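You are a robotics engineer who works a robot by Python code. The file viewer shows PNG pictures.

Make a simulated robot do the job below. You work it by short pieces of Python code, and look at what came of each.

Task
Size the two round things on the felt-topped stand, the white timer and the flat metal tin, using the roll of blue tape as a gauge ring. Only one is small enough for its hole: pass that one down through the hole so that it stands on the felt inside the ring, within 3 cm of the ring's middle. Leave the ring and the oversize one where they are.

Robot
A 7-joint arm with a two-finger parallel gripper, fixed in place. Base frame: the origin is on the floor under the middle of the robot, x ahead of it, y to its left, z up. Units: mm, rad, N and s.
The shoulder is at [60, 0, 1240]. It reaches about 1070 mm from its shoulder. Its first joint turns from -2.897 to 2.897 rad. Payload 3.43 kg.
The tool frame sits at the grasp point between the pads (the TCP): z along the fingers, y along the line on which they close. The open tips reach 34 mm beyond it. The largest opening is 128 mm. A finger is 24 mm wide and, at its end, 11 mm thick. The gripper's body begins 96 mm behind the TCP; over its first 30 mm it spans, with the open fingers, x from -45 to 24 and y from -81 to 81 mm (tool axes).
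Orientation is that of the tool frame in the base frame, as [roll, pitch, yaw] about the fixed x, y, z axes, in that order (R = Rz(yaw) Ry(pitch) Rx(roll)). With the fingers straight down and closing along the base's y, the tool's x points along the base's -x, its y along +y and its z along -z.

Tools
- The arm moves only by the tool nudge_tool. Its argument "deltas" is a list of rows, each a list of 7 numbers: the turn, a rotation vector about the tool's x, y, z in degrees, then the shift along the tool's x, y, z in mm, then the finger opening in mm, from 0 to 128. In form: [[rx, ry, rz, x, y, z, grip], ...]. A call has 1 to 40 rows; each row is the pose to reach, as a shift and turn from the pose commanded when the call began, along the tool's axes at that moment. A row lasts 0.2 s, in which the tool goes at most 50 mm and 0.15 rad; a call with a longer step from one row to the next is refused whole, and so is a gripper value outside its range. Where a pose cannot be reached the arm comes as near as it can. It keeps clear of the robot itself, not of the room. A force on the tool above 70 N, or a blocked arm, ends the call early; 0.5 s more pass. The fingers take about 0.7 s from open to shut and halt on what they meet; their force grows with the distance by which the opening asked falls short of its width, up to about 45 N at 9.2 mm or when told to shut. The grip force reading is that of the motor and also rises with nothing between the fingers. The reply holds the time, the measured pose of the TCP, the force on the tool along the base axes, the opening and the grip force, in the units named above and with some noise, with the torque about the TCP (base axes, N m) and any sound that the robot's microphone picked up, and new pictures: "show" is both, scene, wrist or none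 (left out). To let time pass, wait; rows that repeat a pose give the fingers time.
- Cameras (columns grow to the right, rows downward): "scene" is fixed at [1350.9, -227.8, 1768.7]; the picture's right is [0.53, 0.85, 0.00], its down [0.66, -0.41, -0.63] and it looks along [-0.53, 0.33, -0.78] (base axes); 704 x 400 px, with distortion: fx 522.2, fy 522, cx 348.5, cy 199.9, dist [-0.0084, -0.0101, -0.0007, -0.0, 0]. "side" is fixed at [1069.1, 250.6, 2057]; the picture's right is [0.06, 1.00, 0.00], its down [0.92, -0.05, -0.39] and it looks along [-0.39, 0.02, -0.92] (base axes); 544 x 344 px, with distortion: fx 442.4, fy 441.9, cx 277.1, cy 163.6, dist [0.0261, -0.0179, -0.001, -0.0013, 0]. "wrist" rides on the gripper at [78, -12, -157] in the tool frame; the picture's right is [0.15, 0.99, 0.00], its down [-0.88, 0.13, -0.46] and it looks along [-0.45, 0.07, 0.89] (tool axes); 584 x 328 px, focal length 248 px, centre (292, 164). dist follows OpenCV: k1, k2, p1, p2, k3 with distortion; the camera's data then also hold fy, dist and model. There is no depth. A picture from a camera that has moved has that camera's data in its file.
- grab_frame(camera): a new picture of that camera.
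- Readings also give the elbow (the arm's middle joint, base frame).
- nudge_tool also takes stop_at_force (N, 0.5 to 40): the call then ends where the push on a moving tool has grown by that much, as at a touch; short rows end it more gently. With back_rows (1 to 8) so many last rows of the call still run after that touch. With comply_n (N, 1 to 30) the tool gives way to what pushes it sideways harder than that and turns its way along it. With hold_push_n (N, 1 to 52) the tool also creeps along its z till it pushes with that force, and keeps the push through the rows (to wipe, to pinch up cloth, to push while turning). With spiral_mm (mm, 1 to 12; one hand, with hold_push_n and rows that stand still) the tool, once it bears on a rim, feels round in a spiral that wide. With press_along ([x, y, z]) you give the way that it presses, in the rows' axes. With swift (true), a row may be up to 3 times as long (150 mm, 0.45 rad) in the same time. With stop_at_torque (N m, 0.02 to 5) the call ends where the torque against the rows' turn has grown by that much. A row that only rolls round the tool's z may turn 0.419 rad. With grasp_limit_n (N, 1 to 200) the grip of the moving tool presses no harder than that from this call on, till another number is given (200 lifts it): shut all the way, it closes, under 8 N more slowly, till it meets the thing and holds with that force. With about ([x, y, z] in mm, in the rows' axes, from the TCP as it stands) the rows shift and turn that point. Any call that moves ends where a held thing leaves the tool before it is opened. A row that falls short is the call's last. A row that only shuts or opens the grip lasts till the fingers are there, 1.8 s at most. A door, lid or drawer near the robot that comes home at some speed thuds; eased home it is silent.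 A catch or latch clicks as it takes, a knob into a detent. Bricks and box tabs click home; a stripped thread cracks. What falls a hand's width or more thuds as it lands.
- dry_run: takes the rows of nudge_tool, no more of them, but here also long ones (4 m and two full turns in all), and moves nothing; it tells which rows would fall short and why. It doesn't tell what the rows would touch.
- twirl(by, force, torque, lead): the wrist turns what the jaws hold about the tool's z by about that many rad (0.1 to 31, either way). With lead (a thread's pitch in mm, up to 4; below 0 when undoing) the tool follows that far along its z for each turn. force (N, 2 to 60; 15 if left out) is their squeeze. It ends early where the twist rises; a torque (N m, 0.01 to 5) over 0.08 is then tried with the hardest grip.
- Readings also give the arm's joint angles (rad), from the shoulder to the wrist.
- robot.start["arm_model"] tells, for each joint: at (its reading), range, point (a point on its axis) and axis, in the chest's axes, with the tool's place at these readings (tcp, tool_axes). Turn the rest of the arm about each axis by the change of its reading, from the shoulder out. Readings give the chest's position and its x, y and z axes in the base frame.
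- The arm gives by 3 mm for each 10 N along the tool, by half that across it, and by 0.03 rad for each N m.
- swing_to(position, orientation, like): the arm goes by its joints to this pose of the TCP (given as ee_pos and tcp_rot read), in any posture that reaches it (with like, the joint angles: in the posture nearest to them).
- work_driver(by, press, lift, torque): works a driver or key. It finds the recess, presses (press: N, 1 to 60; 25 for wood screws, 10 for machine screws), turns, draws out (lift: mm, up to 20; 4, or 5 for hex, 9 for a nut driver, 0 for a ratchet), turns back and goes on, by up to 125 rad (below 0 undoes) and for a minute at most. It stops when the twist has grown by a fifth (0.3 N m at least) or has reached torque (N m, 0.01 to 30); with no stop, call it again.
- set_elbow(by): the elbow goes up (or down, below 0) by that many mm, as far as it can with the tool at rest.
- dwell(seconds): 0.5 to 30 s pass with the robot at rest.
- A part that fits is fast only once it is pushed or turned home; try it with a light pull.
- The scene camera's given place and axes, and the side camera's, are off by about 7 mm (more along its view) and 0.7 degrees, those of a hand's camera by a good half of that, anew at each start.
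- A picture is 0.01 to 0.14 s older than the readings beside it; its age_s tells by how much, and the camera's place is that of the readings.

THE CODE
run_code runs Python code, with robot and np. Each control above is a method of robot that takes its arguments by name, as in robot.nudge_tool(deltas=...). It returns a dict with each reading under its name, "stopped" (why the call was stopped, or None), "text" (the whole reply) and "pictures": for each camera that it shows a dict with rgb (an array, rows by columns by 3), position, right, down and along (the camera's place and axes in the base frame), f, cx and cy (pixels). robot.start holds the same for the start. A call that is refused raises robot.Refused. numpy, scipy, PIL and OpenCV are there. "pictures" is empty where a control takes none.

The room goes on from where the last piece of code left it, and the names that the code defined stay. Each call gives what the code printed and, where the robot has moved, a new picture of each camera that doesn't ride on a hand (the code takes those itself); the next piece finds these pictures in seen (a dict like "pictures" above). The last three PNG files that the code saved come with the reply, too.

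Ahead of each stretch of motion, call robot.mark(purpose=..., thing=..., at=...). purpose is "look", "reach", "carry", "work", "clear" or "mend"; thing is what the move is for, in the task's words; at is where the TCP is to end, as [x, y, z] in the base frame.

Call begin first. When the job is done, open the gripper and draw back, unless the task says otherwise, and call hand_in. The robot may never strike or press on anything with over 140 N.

Request:
begin()

```text
The code runs in /workdir/runs/start0.
time: 0.0
ee_pos: [725.1, -261.4, 1042.4]
tcp_rot: [-3.141, 0.0, 3.141]
contact_force: [0.2, 0.4, 1.0]
moment: [-0.02, -0.02, 0.03]
grip_width: 128.1
gripper_force: 0.2
joint angles: [0.934, 1.515, -1.344, 1.229, 1.44, -1.765, 0.276]
elbow: [348.9, -326.1, 1225.7]
chest position: [60.6, -1.1, 1240.2]
chest axes: [[1.0, 0.0003, 0.0], [-0.0003, 1.0, 0.0001], [0.0, -0.0001, 1.0]]
at 0 s; pictures: scene, side
```

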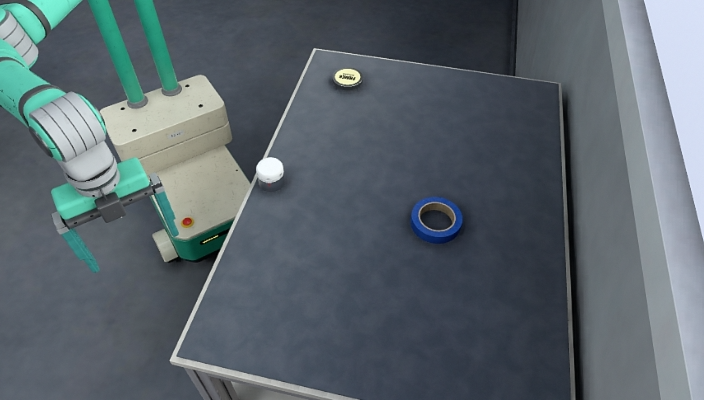

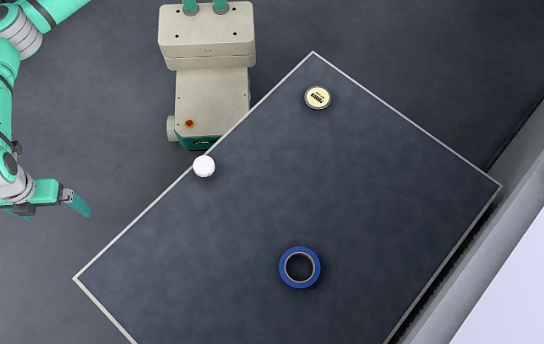

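```python
import cv2, os
from PIL import Image
print(robot.start.keys())
P = robot.start['pictures']
print({k:{kk:(vv if kk!='rgb' else vv.shape) for kk,vv in v.items()} for k,v in P.items()})
print(robot.start['arm_model'])
w = robot.grab_frame(camera='wrist')
print(w.keys())
print(w['text'])
W0 = w['pictures']['wrist']
print({kk:(vv if kk!='rgb' else vv.shape) for kk,vv in W0.items()})
Image.fromarray(W0['rgb']).save('w0.png')
def crop(im, c, r, s):
    a = np.array(Image.fromarray(im).crop((c[0]-r,c[1]-r,c[0]+r,c[1]+r)))
    return cv2.resize(a,None,fx=s,fy=s,interpolation=cv2.INTER_CUBIC)
a = np.hstack([crop(P['scene']['rgb'],c,35,6) for c in [(270,172),(347,78),(437,220)]])
b = np.hstack([crop(P['side']['rgb'],c,35,6) for c in [(204,167),(318,98),(300,267)]])
Image.fromarray(np.vstack([a,b])).save('crops.png')
```

```text
dict_keys(['stopped', 'text', 'time', 'ee_pos', 'tcp_rot', 'contact_force', 'moment', 'grip_width', 'gripper_force', 'joint angles', 'elbow', 'chest position', 'chest axes', 'pictures', 'arm_model'])
{'scene': {'position': array([1350.9, -227.8, 1768.7]), 'right': array([0.5299, 0.8481, 0.    ]), 'down': array([ 0.659 , -0.4117, -0.6294]), 'along': array([-0.5338,  0.3335, -0.777 ]), 'f': 522.2, 'cx': 348.5, 'cy': 199.9, 'fy': 522.0, 'dist': array([-0.0084, -0.0101, -0.0007, -0.    ,  0.    ]), 'model': 'radial', 'age_s': 0.12, 'rgb': (400, 704, 3)}, 'wrist': {'position': array([ 648.8, -272. , 1199.2]), 'right': array([-1.475e-01,  9.891e-01,  5.000e-04]), 'down': array([0.8807, 0.1311, 0.4553]), 'along': array([ 0.4502,  0.0676, -0.8904]), 'f': 248.2, 'cx': 292.0, 'cy': 164.0, 'age_s': 0.109, 'rgb': (328, 584, 3)}, 'side': {'position': array([1069.1,  250.6, 2057. ]), 'right': array([0.0557, 0.9984, 0.    ]), 'down': array([ 0.9185, -0.0513, -0.3921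]), 'along': array([-0.3915,  0.0219, -0.9199]), 'f': 442.4, 'cx': 277.1, 'cy': 163.6, 'fy': 441.9, 'dist': array([ 0.0261, -0.0179, -0.001 , -0.0013,  0.    ]), 'model': 'radial', 'age_s': 0.111, 'rgb': (344, 544, 3)}}
{'at': [0.93375, 1.51425, -1.3439, 1.22836, 1.43937, -1.76418, 0.27541], 'range': [[-2.86234, 2.86234], [-1.46608, 2.16421], [-2.56563, 2.56563], [0.03491, 2.56563], [-2.86234, 2.86234], [-2.00713, 2.00713], [-3.00197, 3.00197]], 'point': [[0.1, 0.1, 100.2], [0.1, 0.1, 0.2], [77.5, -104.5, -7.2], [290.2, -325.6, -15.3], [418.6, -331.1, 3.3], [666.1, -261.2, 53.7], [666.1, -261.2, -16.3]], 'axis': [[0.0, -0.0001, -1.0], [-0.8038, -0.5949, 0.0001], [0.5939, -0.8025, -0.0565], [-0.148, -0.178, 0.9728], [0.9443, 0.2669, 0.1925], [0.2719, -0.9623, 0.0], [0.0004, 0.0001, -1.0]], 'slides': [False, False, False, False, False, False, False], 'tcp': [666.2, -261.1, -197.3], 'tool_axes': [[-1.0, -0.0001, -0.0004], [-0.0001, 1.0, 0.0001], [0.0004, 0.0001, -1.0]]}
dict_keys(['stopped', 'text', 'taken', 'pictures'])
taken
{'position': array([ 648.8, -272. , 1199.2]), 'right': array([-1.475e-01,  9.891e-01,  5.000e-04]), 'down': array([0.8807, 0.1311, 0.4553]), 'along': array([ 0.4502,  0.0676, -0.8904]), 'f': 248.2, 'cx': 292.0, 'cy': 164.0, 'age_s': 0.109, 'rgb': (328, 584, 3)}
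at 0 s; pictures: w0.png, crops.png
```

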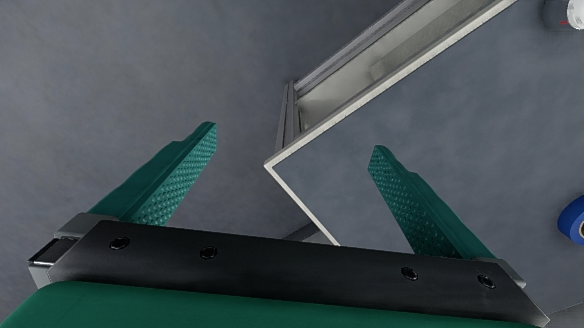

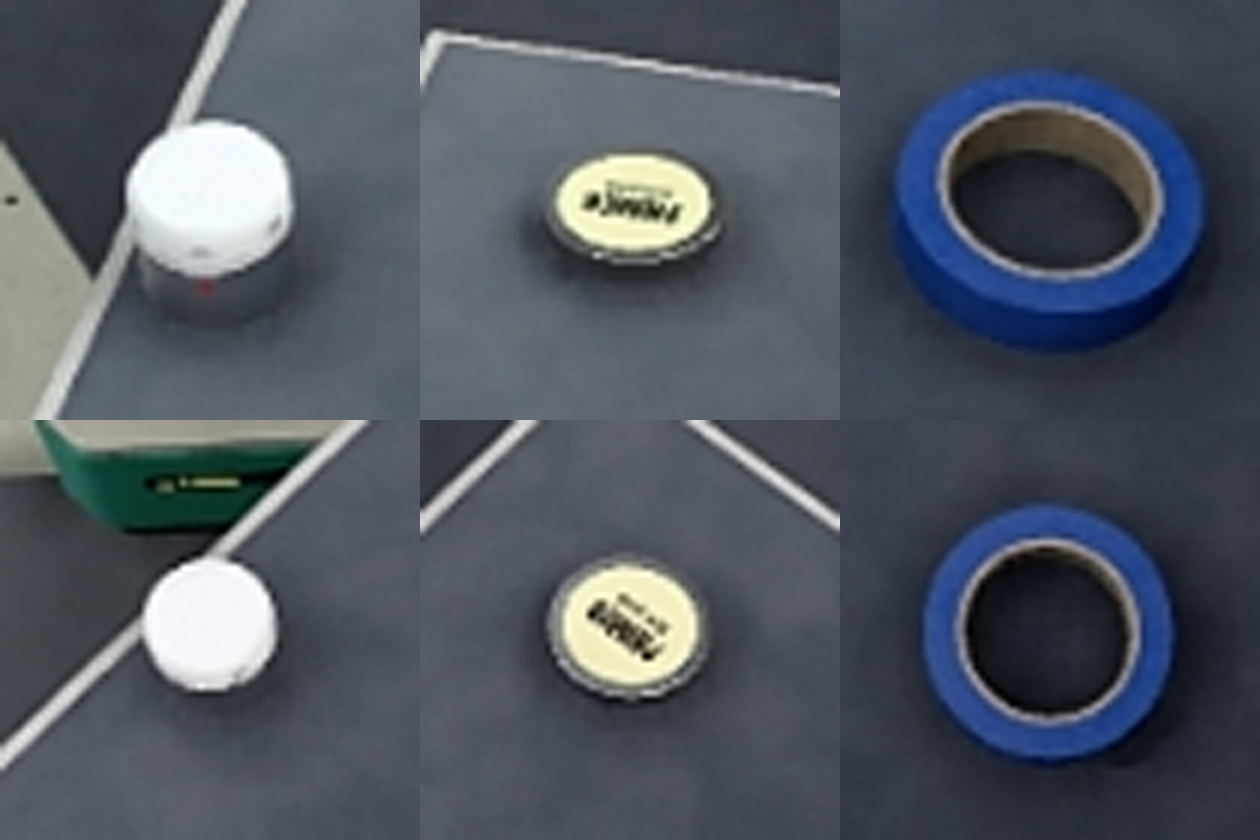

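```python
def avg(cam,n=8):
    fr=[robot.grab_frame(camera=cam)['pictures'][cam] for _ in range(n)]
    d=dict(fr[-1]); d['rgb']=np.clip(np.mean([f['rgb'].astype(float) for f in fr],0)+.5,0,255).astype(np.uint8)
    for k in ['position','right','down','along']:
        d[k]=np.mean([f[k] for f in fr],0)
    return d
S=avg('scene'); D=avg('side'); W0=avg('wrist')
def KD(c):
    K=np.array([[c['f'],0,c['cx']],[0,c.get('fy',c['f']),c['cy']],[0,0,1.]])
    return K,np.array(c.get('dist',np.zeros(5)),float)
def RC(c): return np.array([c['right'],c['down'],c['along']],float)
def ray(c,uv):
    K,d=KD(c)
    n=cv2.undistortPoints(np.array(uv,float).reshape(-1,1,2),K,d).reshape(-1,2)
    v=np.c_[n,np.ones(len(n))]@RC(c)
    return v/np.linalg.norm(v,axis=1,keepdims=True)
def proj(c,X):
    K,d=KD(c)
    Xc=(np.array(X,float).reshape(-1,3)-c['position'])@RC(c).T
    return cv2.projectPoints(Xc,np.zeros(3),np.zeros(3),K,d)[0].reshape(-1,2)
def onz(c,uv,z):
    v=ray(c,uv); t=(z-c['position'][2])/v[:,2]
    return c['position']+v*t[:,None]
def tri(obs):
    A=np.zeros((3,3));b=np.zeros(3);L=[]
    for c,uv in obs:
        v=ray(c,uv)[0];M=np.eye(3)-np.outer(v,v);A+=M;b+=M@c['position'];L.append((M,c['position']))
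    X=np.linalg.solve(A,b)
    return X.round(1),[round(float(np.linalg.norm(M@(X-p))),1) for M,p in L]
print('corner near',tri([(S,(170.5,361)),(D,(72.5,278.5)),(W0,(264.5,164))]),tri([(S,(170.5,361)),(D,(72.5,278.5))]))
print('corner 2',tri([(S,(314,48)),(D,(312.5,51))]))
print('corner 3',tri([(S,(561,83)),(D,(502.5,186))]))
print('timer top',tri([(S,(269.7,167)),(D,(203.7,165))]))
print('tin top',tri([(S,(347.2,76.5)),(D,(317.5,96.7))]))
print('tape top',tri([(S,(436.5,216)),(D,(299.5,266.7))]))
def sv(name,im,s=2): Image.fromarray(cv2.resize(im,None,fx=s,fy=s,interpolation=cv2.INTER_CUBIC)).save(name)
def gam(a,g=0.6): return (255*(a/255.)**g).astype(np.uint8)
a = np.hstack([crop(gam(S['rgb'],.8),c,32,8) for c in [(270,172),(347,78),(437,220)]])
b = np.hstack([crop(gam(D['rgb'],.8),c,32,8) for c in [(204,167),(318,98),(300,267)]])
Image.fromarray(np.vstack([a,b])).save('crops.png')
sv('S.png',S['rgb']); sv('W0.png',W0['rgb'])
```

```text
corner near (array([ 850.3, -299.1,  814.3]), [11.0, 2.2, 8.9]) (array([ 844. , -308.4,  796.6]), [4.8, 4.8])
corner 2 (array([111.2, 424.2, 796.7]), [4.6, 4.6])
corner 3 (array([641.1, 955.4, 795.2]), [3.4, 3.4])
timer top (array([547.7,  60.3, 859.3]), [5.0, 5.0])
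tin top (array([309.6, 422.3, 818.3]), [3.7, 3.7])
tape top (array([853.7, 321.9, 828.3]), [4.1, 4.1])
at 0 s; pictures: crops.png, S.png, W0.png
```

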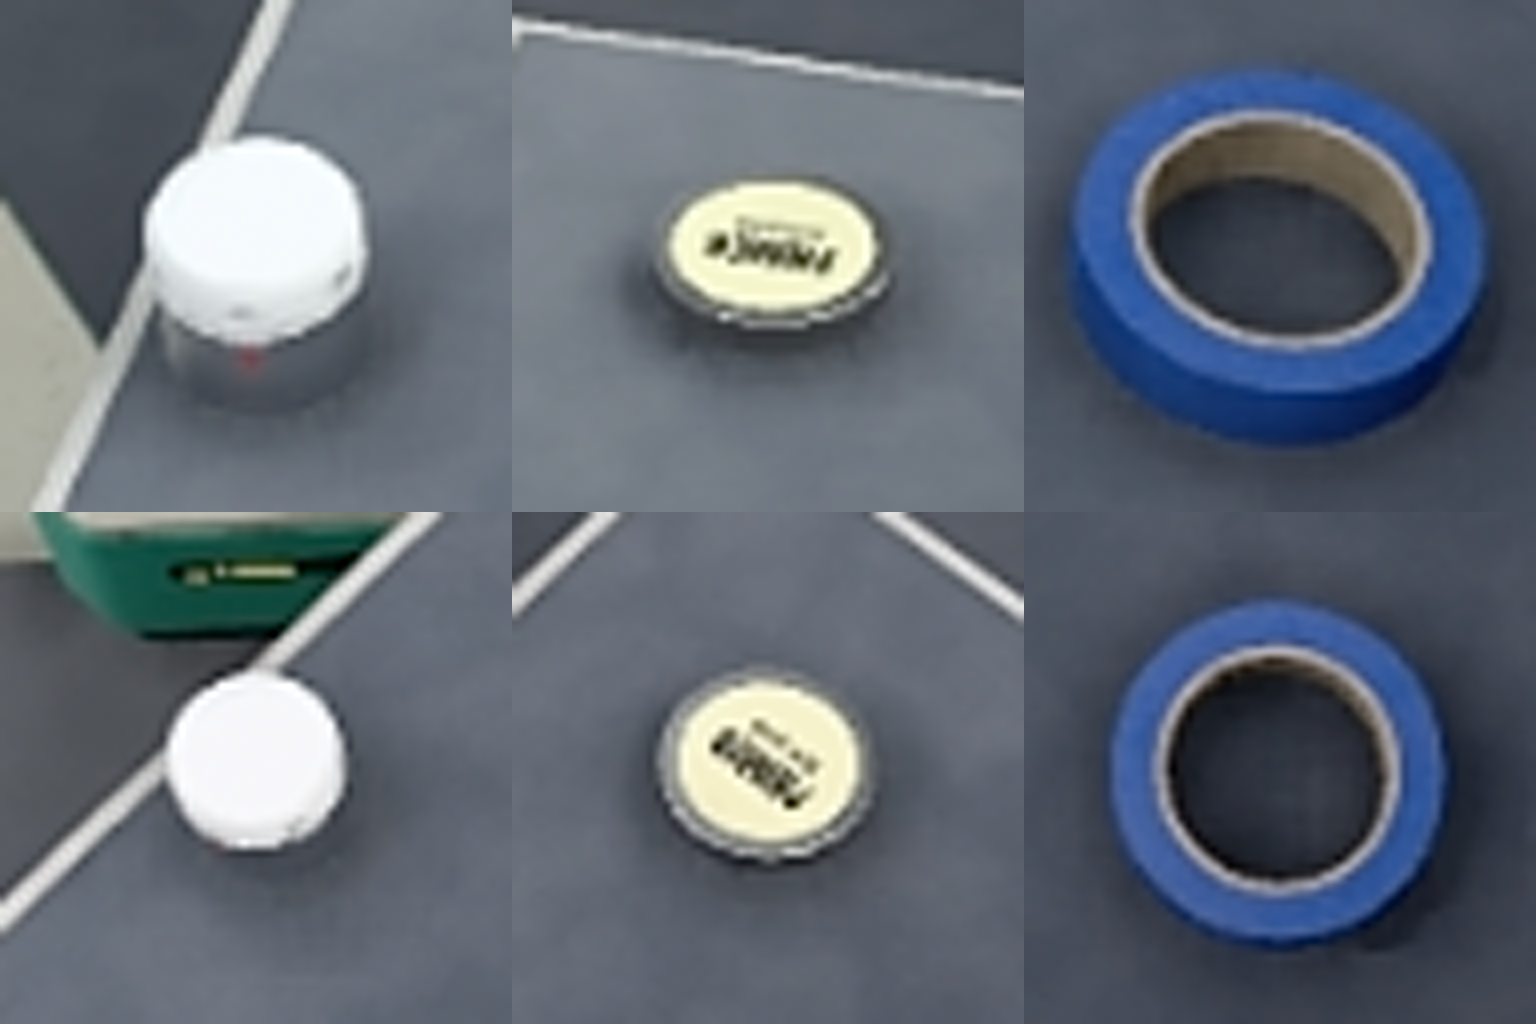

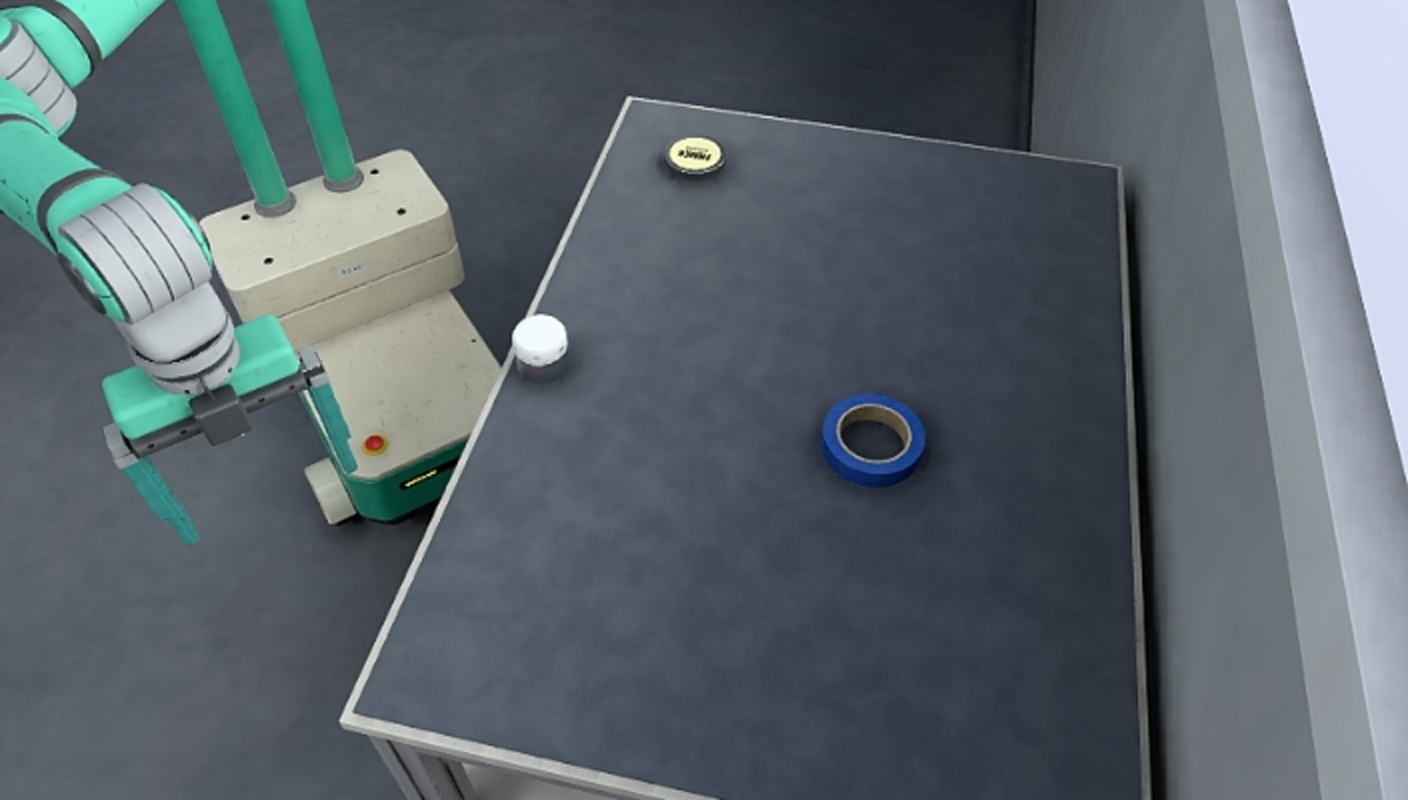

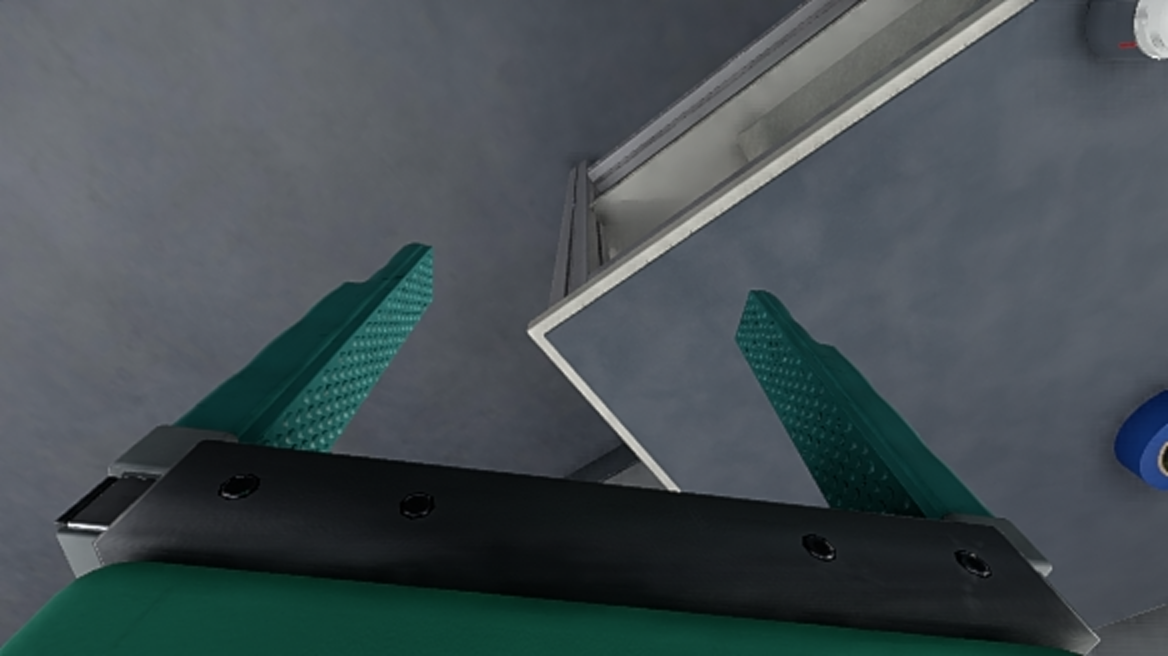

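```python
from scipy.spatial.transform import Rotation as Rot, Slerp
def Rof(r): return Rot.from_euler('xyz',r['tcp_rot']).as_matrix()
Rdown=np.diag([-1.,1,-1])
def Rtool(yaw,lean):
    return Rot.from_euler('z',yaw,degrees=True).as_matrix()@Rot.from_euler('y',-lean,degrees=True).as_matrix()@Rdown
cmd={'p':np.array(robot.start['ee_pos'],float),'R':Rof(robot.start),'g':128.}
def row(p,R,g):
    return list(np.degrees(Rot.from_matrix(cmd['R'].T@R).as_rotvec()))+list(cmd['R'].T@(np.array(p,float)-cmd['p']))+[float(g)]
print(Rtool(22,18))
for lean in [0,8,12,15,18,22]:
    R=Rtool(22,lean); z=R[:,2]
    g=np.array([548,60,850.])-24*z; q=np.array([854,322,850.])-24*z
    rows=[row(g-100*z,R,100),row(g,R,100),row(g+[0,0,80],R,100),row(q+[0,0,70],R,100),row(q,R,100)]
    print(lean, robot.dry_run(deltas=rows)['text'])
```

```text
[[-0.88180425 -0.37460659  0.28651557]
 [-0.35627204  0.92718385  0.1157598 ]
 [-0.30901699  0.         -0.95105652]]
0 would fall short: row 4, 5 (row 4: the arm is stretched; short by 36.0 mm and 0.0 rad; no clear posture reaches the last pose from here; it does with the tool turned by [0.192, -0.489, 0.0] rad about the base axes)
8 would fall short: row 5 (row 5: the arm is stretched; short by 12.0 mm and 0.0 rad; no clear posture reaches the last pose from here; it does with the tool turned by [0.471, -0.209, 0.052] rad about the base axes)
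12 every row is in reach
15 every row is in reach
18 every row is in reach
22 every row is in reach
at 0 s; pictures: scene, side
```

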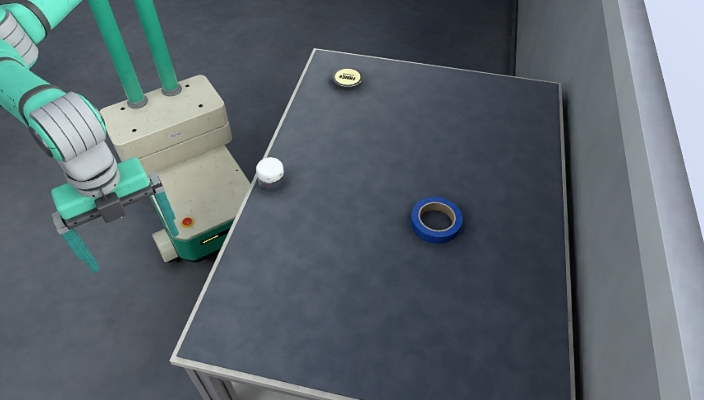

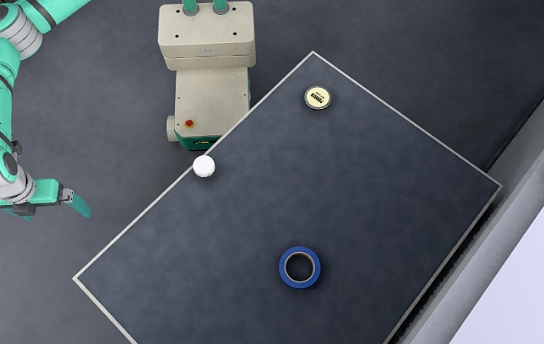

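```python
def span(c,a,b,z):
    X=onz(c,[a,b],z); return round(float(np.linalg.norm(X[0]-X[1])),1)
def cp(c,x,y): return (c[0]-32+(x+.5)/8-.5,c[1]-32+(y+.5)/8-.5)
print('timer',span(S,cp((270,172),146,240),cp((270,172),366,240),850),span(D,cp((204,167),167,250),cp((204,167),346,250),850))
print('tin',span(S,cp((347,78),140,252),cp((347,78),382,252),817),span(D,cp((318,98),145,252),cp((318,98),365,252),817))
print('hole',span(S,cp((437,220),120,228),cp((437,220),395,228),828),span(D,cp((300,267),145,258),cp((300,267),362,258),828))
def path(wps,speed=38,rstep=0.1,n=None):
    # wps: list of (p,R,g); eased, corners rounded
    ps=[cmd['p']]+[np.array(w[0],float) for w in wps]; Rs=[cmd['R']]+[w[1] for w in wps]; gs=[cmd['g']]+[w[2] for w in wps]
    L=[max(np.linalg.norm(ps[i+1]-ps[i])/speed,Rot.from_matrix(Rs[i].T@Rs[i+1]).magnitude()/rstep,1e-3) for i in range(len(wps))]
    s=np.r_[0,np.cumsum(L)]
    if n is None: n=max(3,int(np.ceil(s[-1]*1.5)))
    t=np.arange(1,n+1)/n; u=(3*t**2-2*t**3)*s[-1]; u=np.minimum(u,s[-1])
    sl=Slerp(s,Rot.from_matrix(np.array(Rs)))
    ps=np.array(ps)
    return [(np.array([np.interp(x,s,ps[:,k]) for k in range(3)]),sl(x).as_matrix(),np.interp(x,s,gs)) for x in u]
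def run(poses,**kw):
    r=robot.nudge_tool(deltas=[row(*q) for q in poses],**kw)
    if r['stopped'] is None:
        cmd.update(p=np.array(poses[-1][0],float),R=poses[-1][1],g=poses[-1][2])
    else:
        cmd.update(p=np.array(r['ee_pos'],float),R=Rof(r),g=poses[-1][2])
    print(r['text']); return r
RG=Rtool(22,15); zt=RG[:,2]
pre=np.array([548,60,859.])-(34+55)*zt
robot.mark(purpose='reach',thing='white timer',at=list(map(float,pre)))
r=run(path([(pre,RG,100)]))
print(pre)
W1=avg('wrist'); r1=r
sv('W1.png',W1['rgb'],2.5)
```

```text
timer 65.4 66.0
tin 87.7 89.5
hole 77.8 74.4
time: 3.7
ee_pos: [528.2, 51.8, 943.5]
tcp_rot: [3.136, 0.259, -2.76]
contact_force: [-0.6, -0.2, -0.1]
moment: [0.02, 0.0, 0.0]
grip_width: 99.7
gripper_force: 0.0
joint angles: [0.984, 1.239, -1.524, 2.295, 1.15, -1.653, 0.859]
elbow: [323.2, -320.3, 1102.6]
joints allow a turn about the tool's z of: [2.269, -4.014]
chest position: [60.6, -1.0, 1240.2]
chest axes: [[1.0, 0.0003, 0.0001], [-0.0003, 1.0, 0.0], [-0.0001, 0.0, 1.0]]
[526.64241725  51.37097645 944.96739854]
at 4 s; pictures: scene, side, W1.png
```

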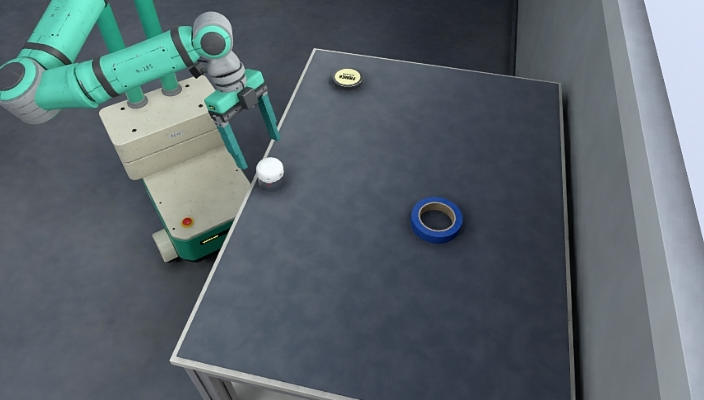

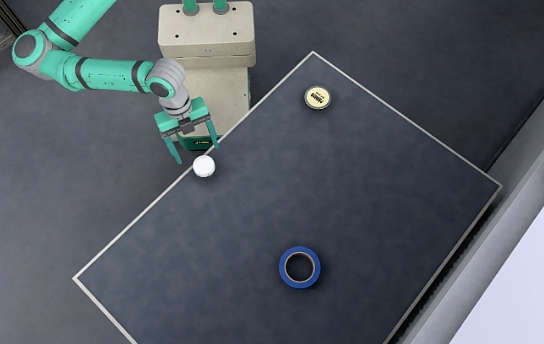

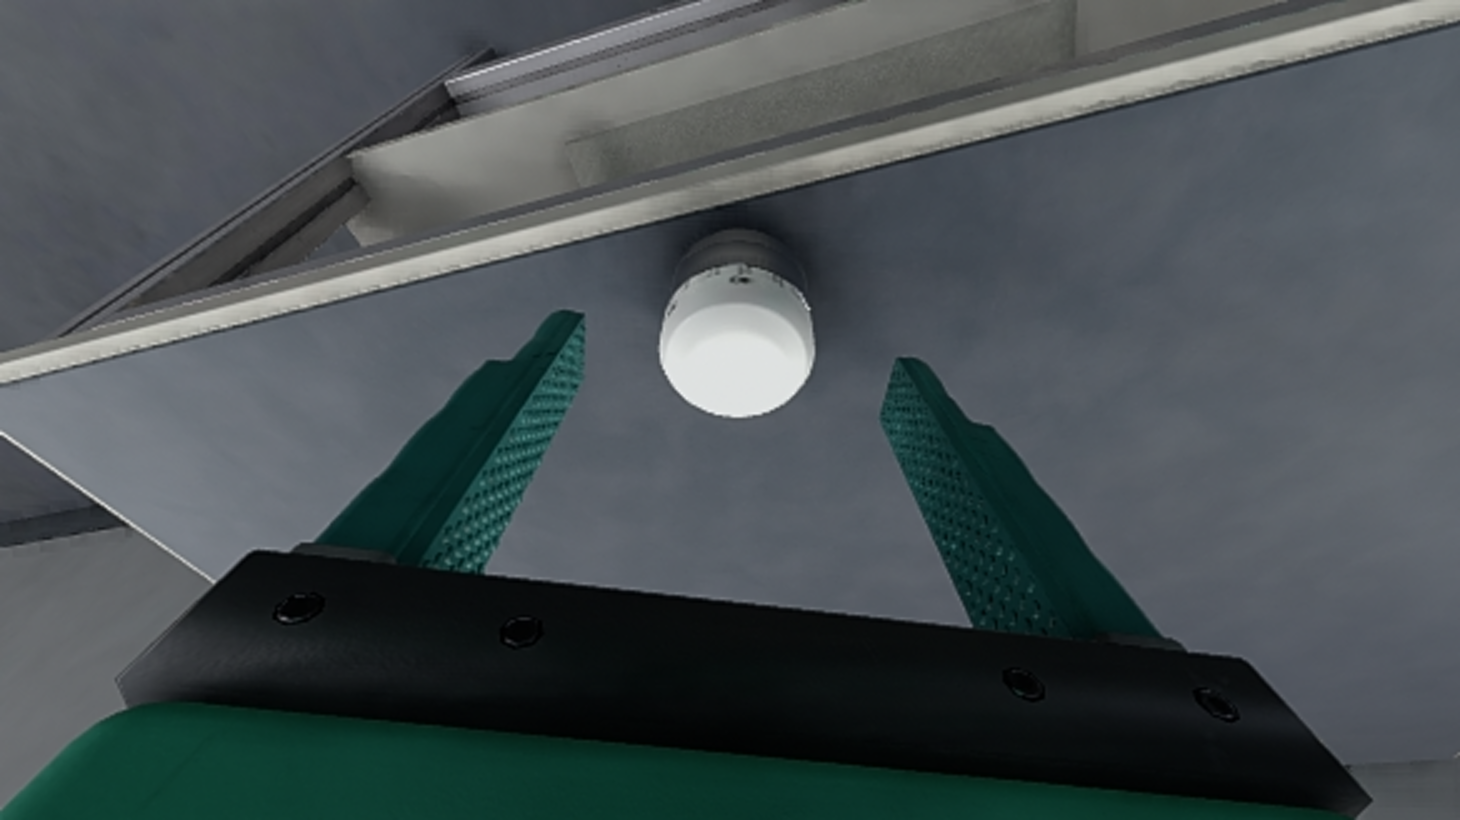

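```python
S1=avg('scene'); D1=avg('side')
def zoom(c,cen,r,s,pts=None,g=0.7,lines=None):
    im=gam(c['rgb'],g); x0,y0=int(cen[0]-r),int(cen[1]-r)
    a=crop(im,(x0+r,y0+r),r,s).copy()
    def T(p): return (int(round((p[0]-x0+.5)*s-.5)),int(round((p[1]-y0+.5)*s-.5)))
    if pts is not None:
        for p in pts: cv2.circle(a,T(p),1,(255,0,0),-1)
    for k in range(x0,x0+2*r):
        if k%10==0: x=T((k,0))[0]; cv2.line(a,(x,0),(x,6),(255,255,0),1); cv2.putText(a,str(k),(x-12,18),0,.38,(255,255,0),1)
    for k in range(y0,y0+2*r):
        if k%10==0: y=T((0,k))[1]; cv2.line(a,(0,y),(6,y),(255,255,0),1); cv2.putText(a,str(k),(8,y+4),0,.38,(255,255,0),1)
    return a
def tips(r,hw=12):
    g=r['grip_width']/2
    L=np.array([[x,s*(g+t),34] for s in(-1,1) for t in (0,11) for x in(-hw,hw)])
    return np.array(r['ee_pos'])+L@Rof(r).T
r0=robot.start
rows_=[]
for c,rr in [(W1,r1),(S1,r1),(D1,r1),(W0,r0),(S,r0),(D,r0)]:
    pp=proj(c,tips(rr))
    rows_.append(np.hstack([zoom(c,pp[:4].mean(0),18,10,pp),zoom(c,pp[4:].mean(0),18,10,pp)]))
Image.fromarray(np.hstack([np.vstack(rows_[:3]),np.vstack(rows_[3:])])).save('tips.png')
def circ(x,y,z,rad,n=60):
    t=np.linspace(0,2*np.pi,n,endpoint=False); return np.c_[x+rad*np.cos(t),y+rad*np.sin(t),np.full(n,z)]
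Image.fromarray(np.hstack([zoom(W1,(294,130),48,8,g=.7),zoom(W1,(294,130),48,8,g=3)])).save('tw.png')
print(W1['position'],W1['along'])
```

```text
[ 426.7   -1.3 1076.4] [ 0.5894  0.3135 -0.7446]
at 4 s; pictures: tips.png, tw.png
```

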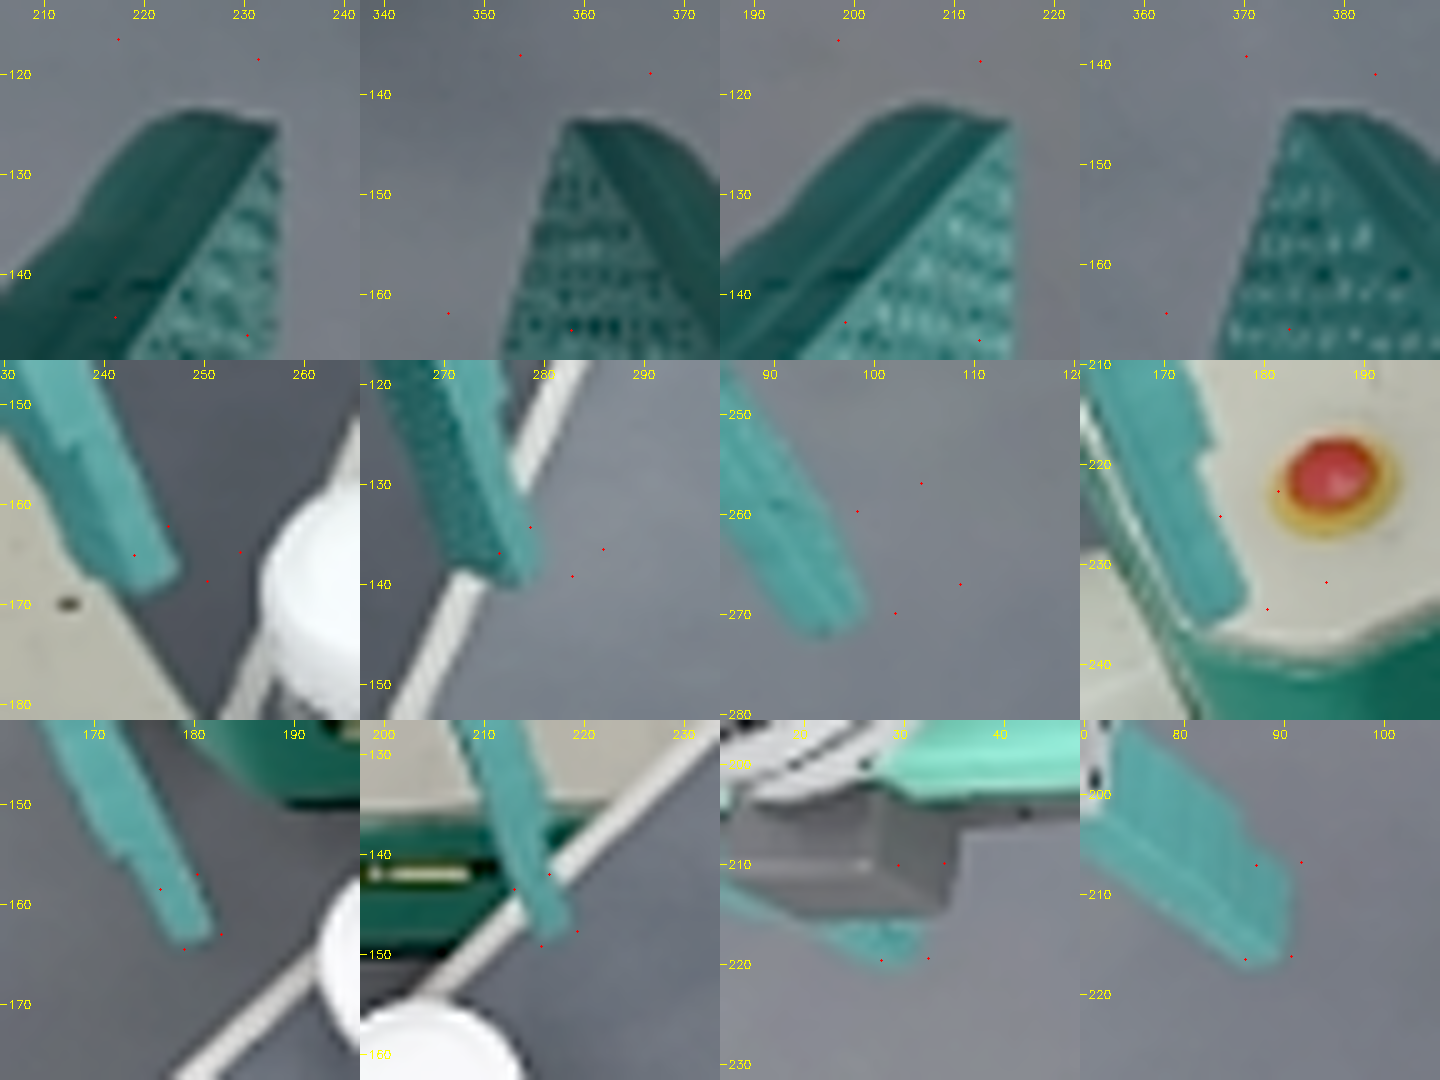

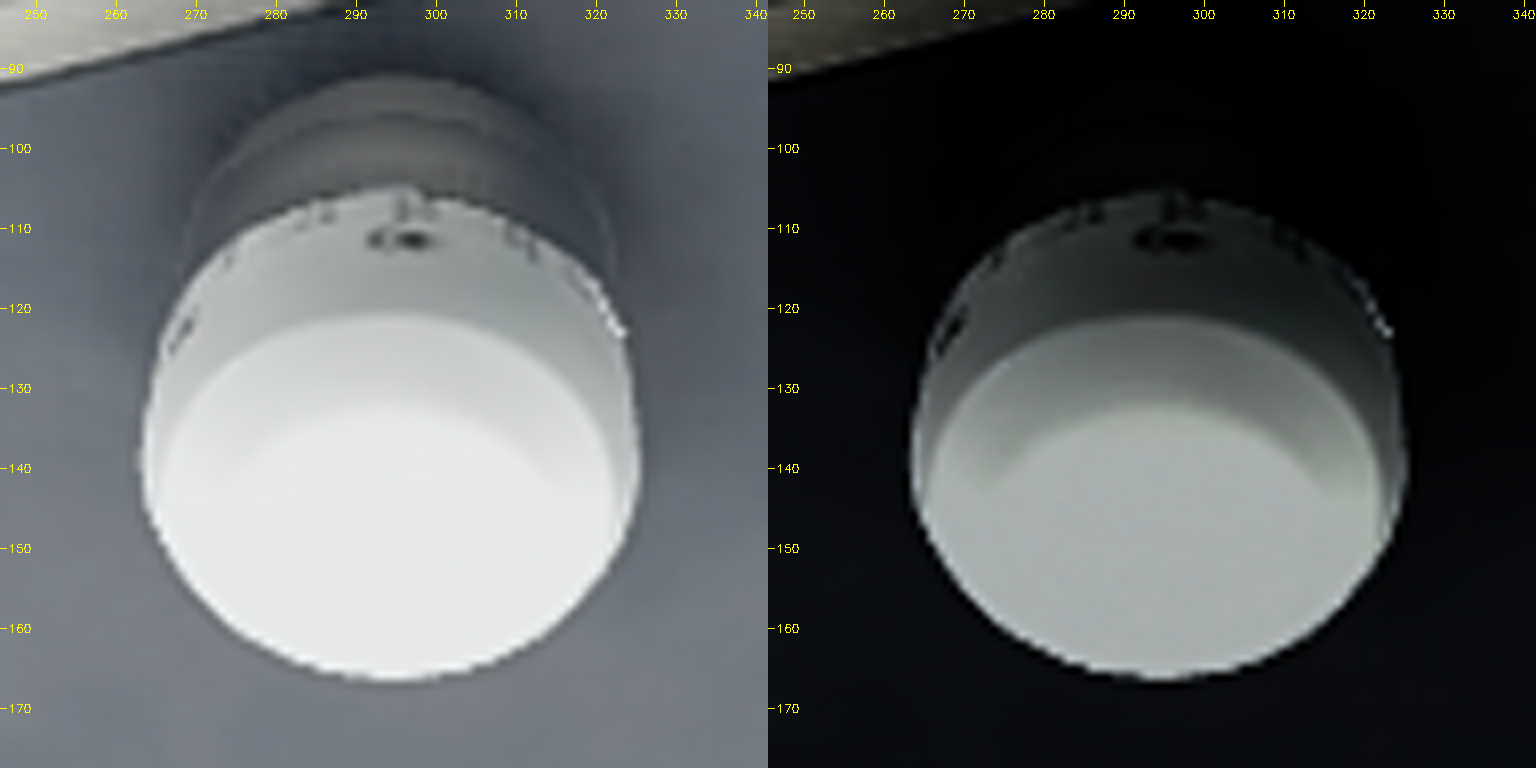

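```python
from scipy.optimize import least_squares
from scipy.ndimage import map_coordinates, gaussian_filter
def adj(c,x):
    # x: rotation (deg) and shift (mm) in camera axes
    d=dict(c); R=RC(c); u,_,vt=np.linalg.svd(R); R=u@vt
    d['position']=c['position']+R.T@x[3:6]
    R2=Rot.from_rotvec(np.radians(x[:3])).as_matrix()@R
    d['right'],d['down'],d['along']=R2; return d
CAM={'S':(S,'s'),'D':(D,'d'),'S1':(S1,'s'),'D1':(D1,'d'),'W0':(W0,'w'),'W1':(W1,'w')}
par={'s':np.zeros(6),'d':np.zeros(6),'w':np.zeros(6),'hw':np.array([9.]),
     'tab':np.array([844,-308,np.radians(135),1036,750,798.]),'rim':np.array([10.]),
     'timer':np.array([548,60,859.]),'tin':np.array([310,422,818,38.]),'tape':np.array([854,322,828,40.])}
def cams(p): return {k:adj(c,p[t]) for k,(c,t) in CAM.items()}
def corners(p,ins=0):
    x,y,a,L,W,z=p['tab']; u=np.array([np.cos(a),np.sin(a),0]); v=np.array([np.sin(a),-np.cos(a),0]); o=np.array([x,y,z])
    return np.array([o+ins*u+ins*v,o+(L-ins)*u+ins*v,o+(L-ins)*u+(W-ins)*v,o+ins*u+(W-ins)*v])
def toolpt(r,l): return np.array(r['ee_pos'])+Rof(r)@np.array(l,float)
def prior(p):
    return [p['s'][:3]/.5,p['s'][3:]/[5,5,9],p['d'][:3]/.5,p['d'][3:]/[5,5,9],p['w'][:3]/.3,p['w'][3:]/[2.5,2.5,4.5],(p['hw']-9)/2]
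def fingers(p,C):
    hw=p['hw'][0]; o=[]
    for k,rr,s,sx,uv,sg in [('W1',r1,-1,1,(233.3,124.8),.7),('W1',r1,1,1,(358.2,142.6),.7),('W0',r0,-1,1,(215.9,122.7),.7),('W0',r0,1,1,(374.7,144.8),.7),
                          ('W1',r1,-1,-1,(233.4,152),6),('W1',r1,1,-1,(351.5,166),6)]:
        o.append((proj(C[k],toolpt(rr,[sx*hw,s*rr['grip_width']/2,34]))[0]-uv)/sg)
    for k,rr,s,uv in [('S1',r1,-1,(245.5,168.2)),('S1',r1,1,(278.2,139.3)),('D1',r1,-1,(180.3,163.5)),('D1',r1,1,(217.2,147.8)),('S',r0,-1,(97.3,271.6)),('S',r0,1,(176.2,235.5)),('D',r0,-1,(30,220)),('D',r0,1,(88.2,217))]:
        o.append((proj(C[k],toolpt(rr,[-hw,s*(rr['grip_width']/2+4.5),34]))[0]-uv)/1.0)
    return o
def res0(p):
    C=cams(p); o=prior(p)+fingers(p,C); K=corners(p)
    for k,X,uv in [('S',K[0],(170.5,360)),('D',K[0],(72.5,278.5)),('W0',K[0],(264,165)),('S',K[1],(314,48)),('D',K[1],(312.5,51)),('S',K[2],(561,83)),('D',K[2],(502.5,186)),
       ('S',p['timer'],(269.5,165.5)),('D',p['timer'],(203.3,165)),('W1',p['timer'],(294.3,149.5)),('S',p['tin'][:3],(347.2,76.5)),('D',p['tin'][:3],(317.5,96.7)),('S',p['tape'][:3],(436.5,216)),('D',p['tape'][:3],(299.5,266.7))]:
        o.append(proj(C[k],X)[0]-uv)
    return np.concatenate(o)
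def solve(fn,p,keys=None,loss='linear'):
    keys=keys or list(p); sz=np.cumsum([0]+[len(p[k]) for k in keys])
    def un(x):
        q=dict(p); q.update({k:x[sz[i]:sz[i+1]] for i,k in enumerate(keys)}); return q
    s=least_squares(lambda x:fn(un(x)),np.concatenate([p[k] for k in keys]),x_scale='jac',loss=loss,diff_step=None,max_nfev=60)
    sd=np.sqrt(np.diag(np.linalg.pinv(s.jac.T@s.jac)))
    q=un(s.x)
    for i,k in enumerate(keys): print(k,q[k].round(2),'+-',sd[sz[i]:sz[i+1]].round(2))
    print('rms',np.sqrt(np.mean(s.fun**2))); return q,s
np.set_printoptions(suppress=True,linewidth=160)
par,s=solve(res0,par); print(s.fun.round(1))
```

```text
code6:39: RuntimeWarning: invalid value encountered in sqrt
  sd=np.sqrt(np.diag(np.linalg.pinv(s.jac.T@s.jac)))
s [-0.18 -0.44 -0.11  1.84 -1.56  7.3 ] +- [0.19 0.19 0.21 4.   3.84 3.82]
d [ 0.02 -0.06 -0.32 -1.02 -0.27  2.13] +- [0.2  0.2  0.22 4.4  4.26 4.53]
w [-0.13  0.22 -0.02 -2.36 -2.93  3.45] +- [0.27 0.25 0.2  1.   1.29 1.06]
hw [9.9] +- [1.06]
tab [ 847.17 -295.21    2.35 1014.8   735.05  817.58] +- [1.59 1.43 0.   5.54 4.78 3.57]
rim [13048.67] +- [nan]
timer [559.92  67.1  883.09] +- [1.39 1.1  2.46]
tin [  326.78   423.6    837.27 22993.33] +- [7.7  4.58 8.54  nan]
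tape [ 859.97  321.53  846.38 -255.48] +- [3.54 3.47 7.05 0.  ]
rms 0.4346234557305655
[-0.4 -0.9 -0.2  0.4 -0.3  0.8  0.  -0.1 -0.6 -0.2 -0.1  0.2 -0.4  0.7 -0.1 -0.9 -1.2  0.8  0.5  1.3 -0.2 -0.5 -0.7 -0.9  0.2  0.   0.6 -0.  -0.7  0.  -0.4
  0.4 -0.2 -0.2  0.6  0.3  0.  -0.6  0.5  0.3 -0.4 -0.7  0.3  0.2  0.1 -0.4 -0.3  0.1 -0.   0.3 -0.1 -0.3  0.1  0.1 -0.  -0.1  0.  -0.2 -0.   0.1  0.1  0.6
 -0.2  0.  -0.3 -0.2 -0.1 -0.2 -0.1  0.2  0.2  0.1  0.  -0.  -0.1]
at 4 s; pictures: none, as the robot has not moved
```

```python
par['rim']=np.array([10.]); par['tin'][3]=38; par['tape'][3]=40
C=cams(par)
def overlay(c,cen,r,s,curves,g=.7):
    return zoom(c,cen,r,s,np.vstack([proj(c,X) for X in curves]),g)
x,y,zt_=par['timer']; z0=par['tab'][5]
tc=[circ(x,y,z0,32),circ(x,y,z0+32,32),circ(x,y,zt_-6,29),circ(x,y,zt_,22)]
a,b,zr=par['tape'][:3]
rc=[circ(a,b,zr,38),circ(a,b,zr,57),circ(a,b,z0,57),circ(a,b,z0,38)]
Image.fromarray(np.vstack([np.hstack([overlay(C['W1'],(294,130),50,5,tc),overlay(C['S'],(270,174),25,10,tc),overlay(C['D'],(204,168),25,10,tc)]),
 np.hstack([overlay(C['W0'],(562,20),25,10,tc),overlay(C['S'],(437,220),31,8,rc)[:500,:500].copy() if False else cv2.resize(overlay(C['S'],(437,220),31,8,rc),(500,500)),overlay(C['D'],(300,267),25,10,rc)])])).save('ov.png')
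K0=corners(par);K1=corners(par,10)
ln=[np.linspace(K[i],K[(i+1)%4],200) for K in (K0,K1) for i in range(4)]
Image.fromarray(np.vstack([np.hstack([overlay(C['W0'],(565,220),30,8,rc),overlay(C['W0'],(280,165),30,8,ln),overlay(C['W1'],(200,95),30,8,ln)]),
np.hstack([overlay(C['W1'],(30,170),30,8,ln),overlay(C['S'],(185,355),30,8,ln),overlay(C['D'],(90,278),30,8,ln)])])).save('ov2.png')
```

```text
at 4 s; pictures: ov.png, ov2.png
```

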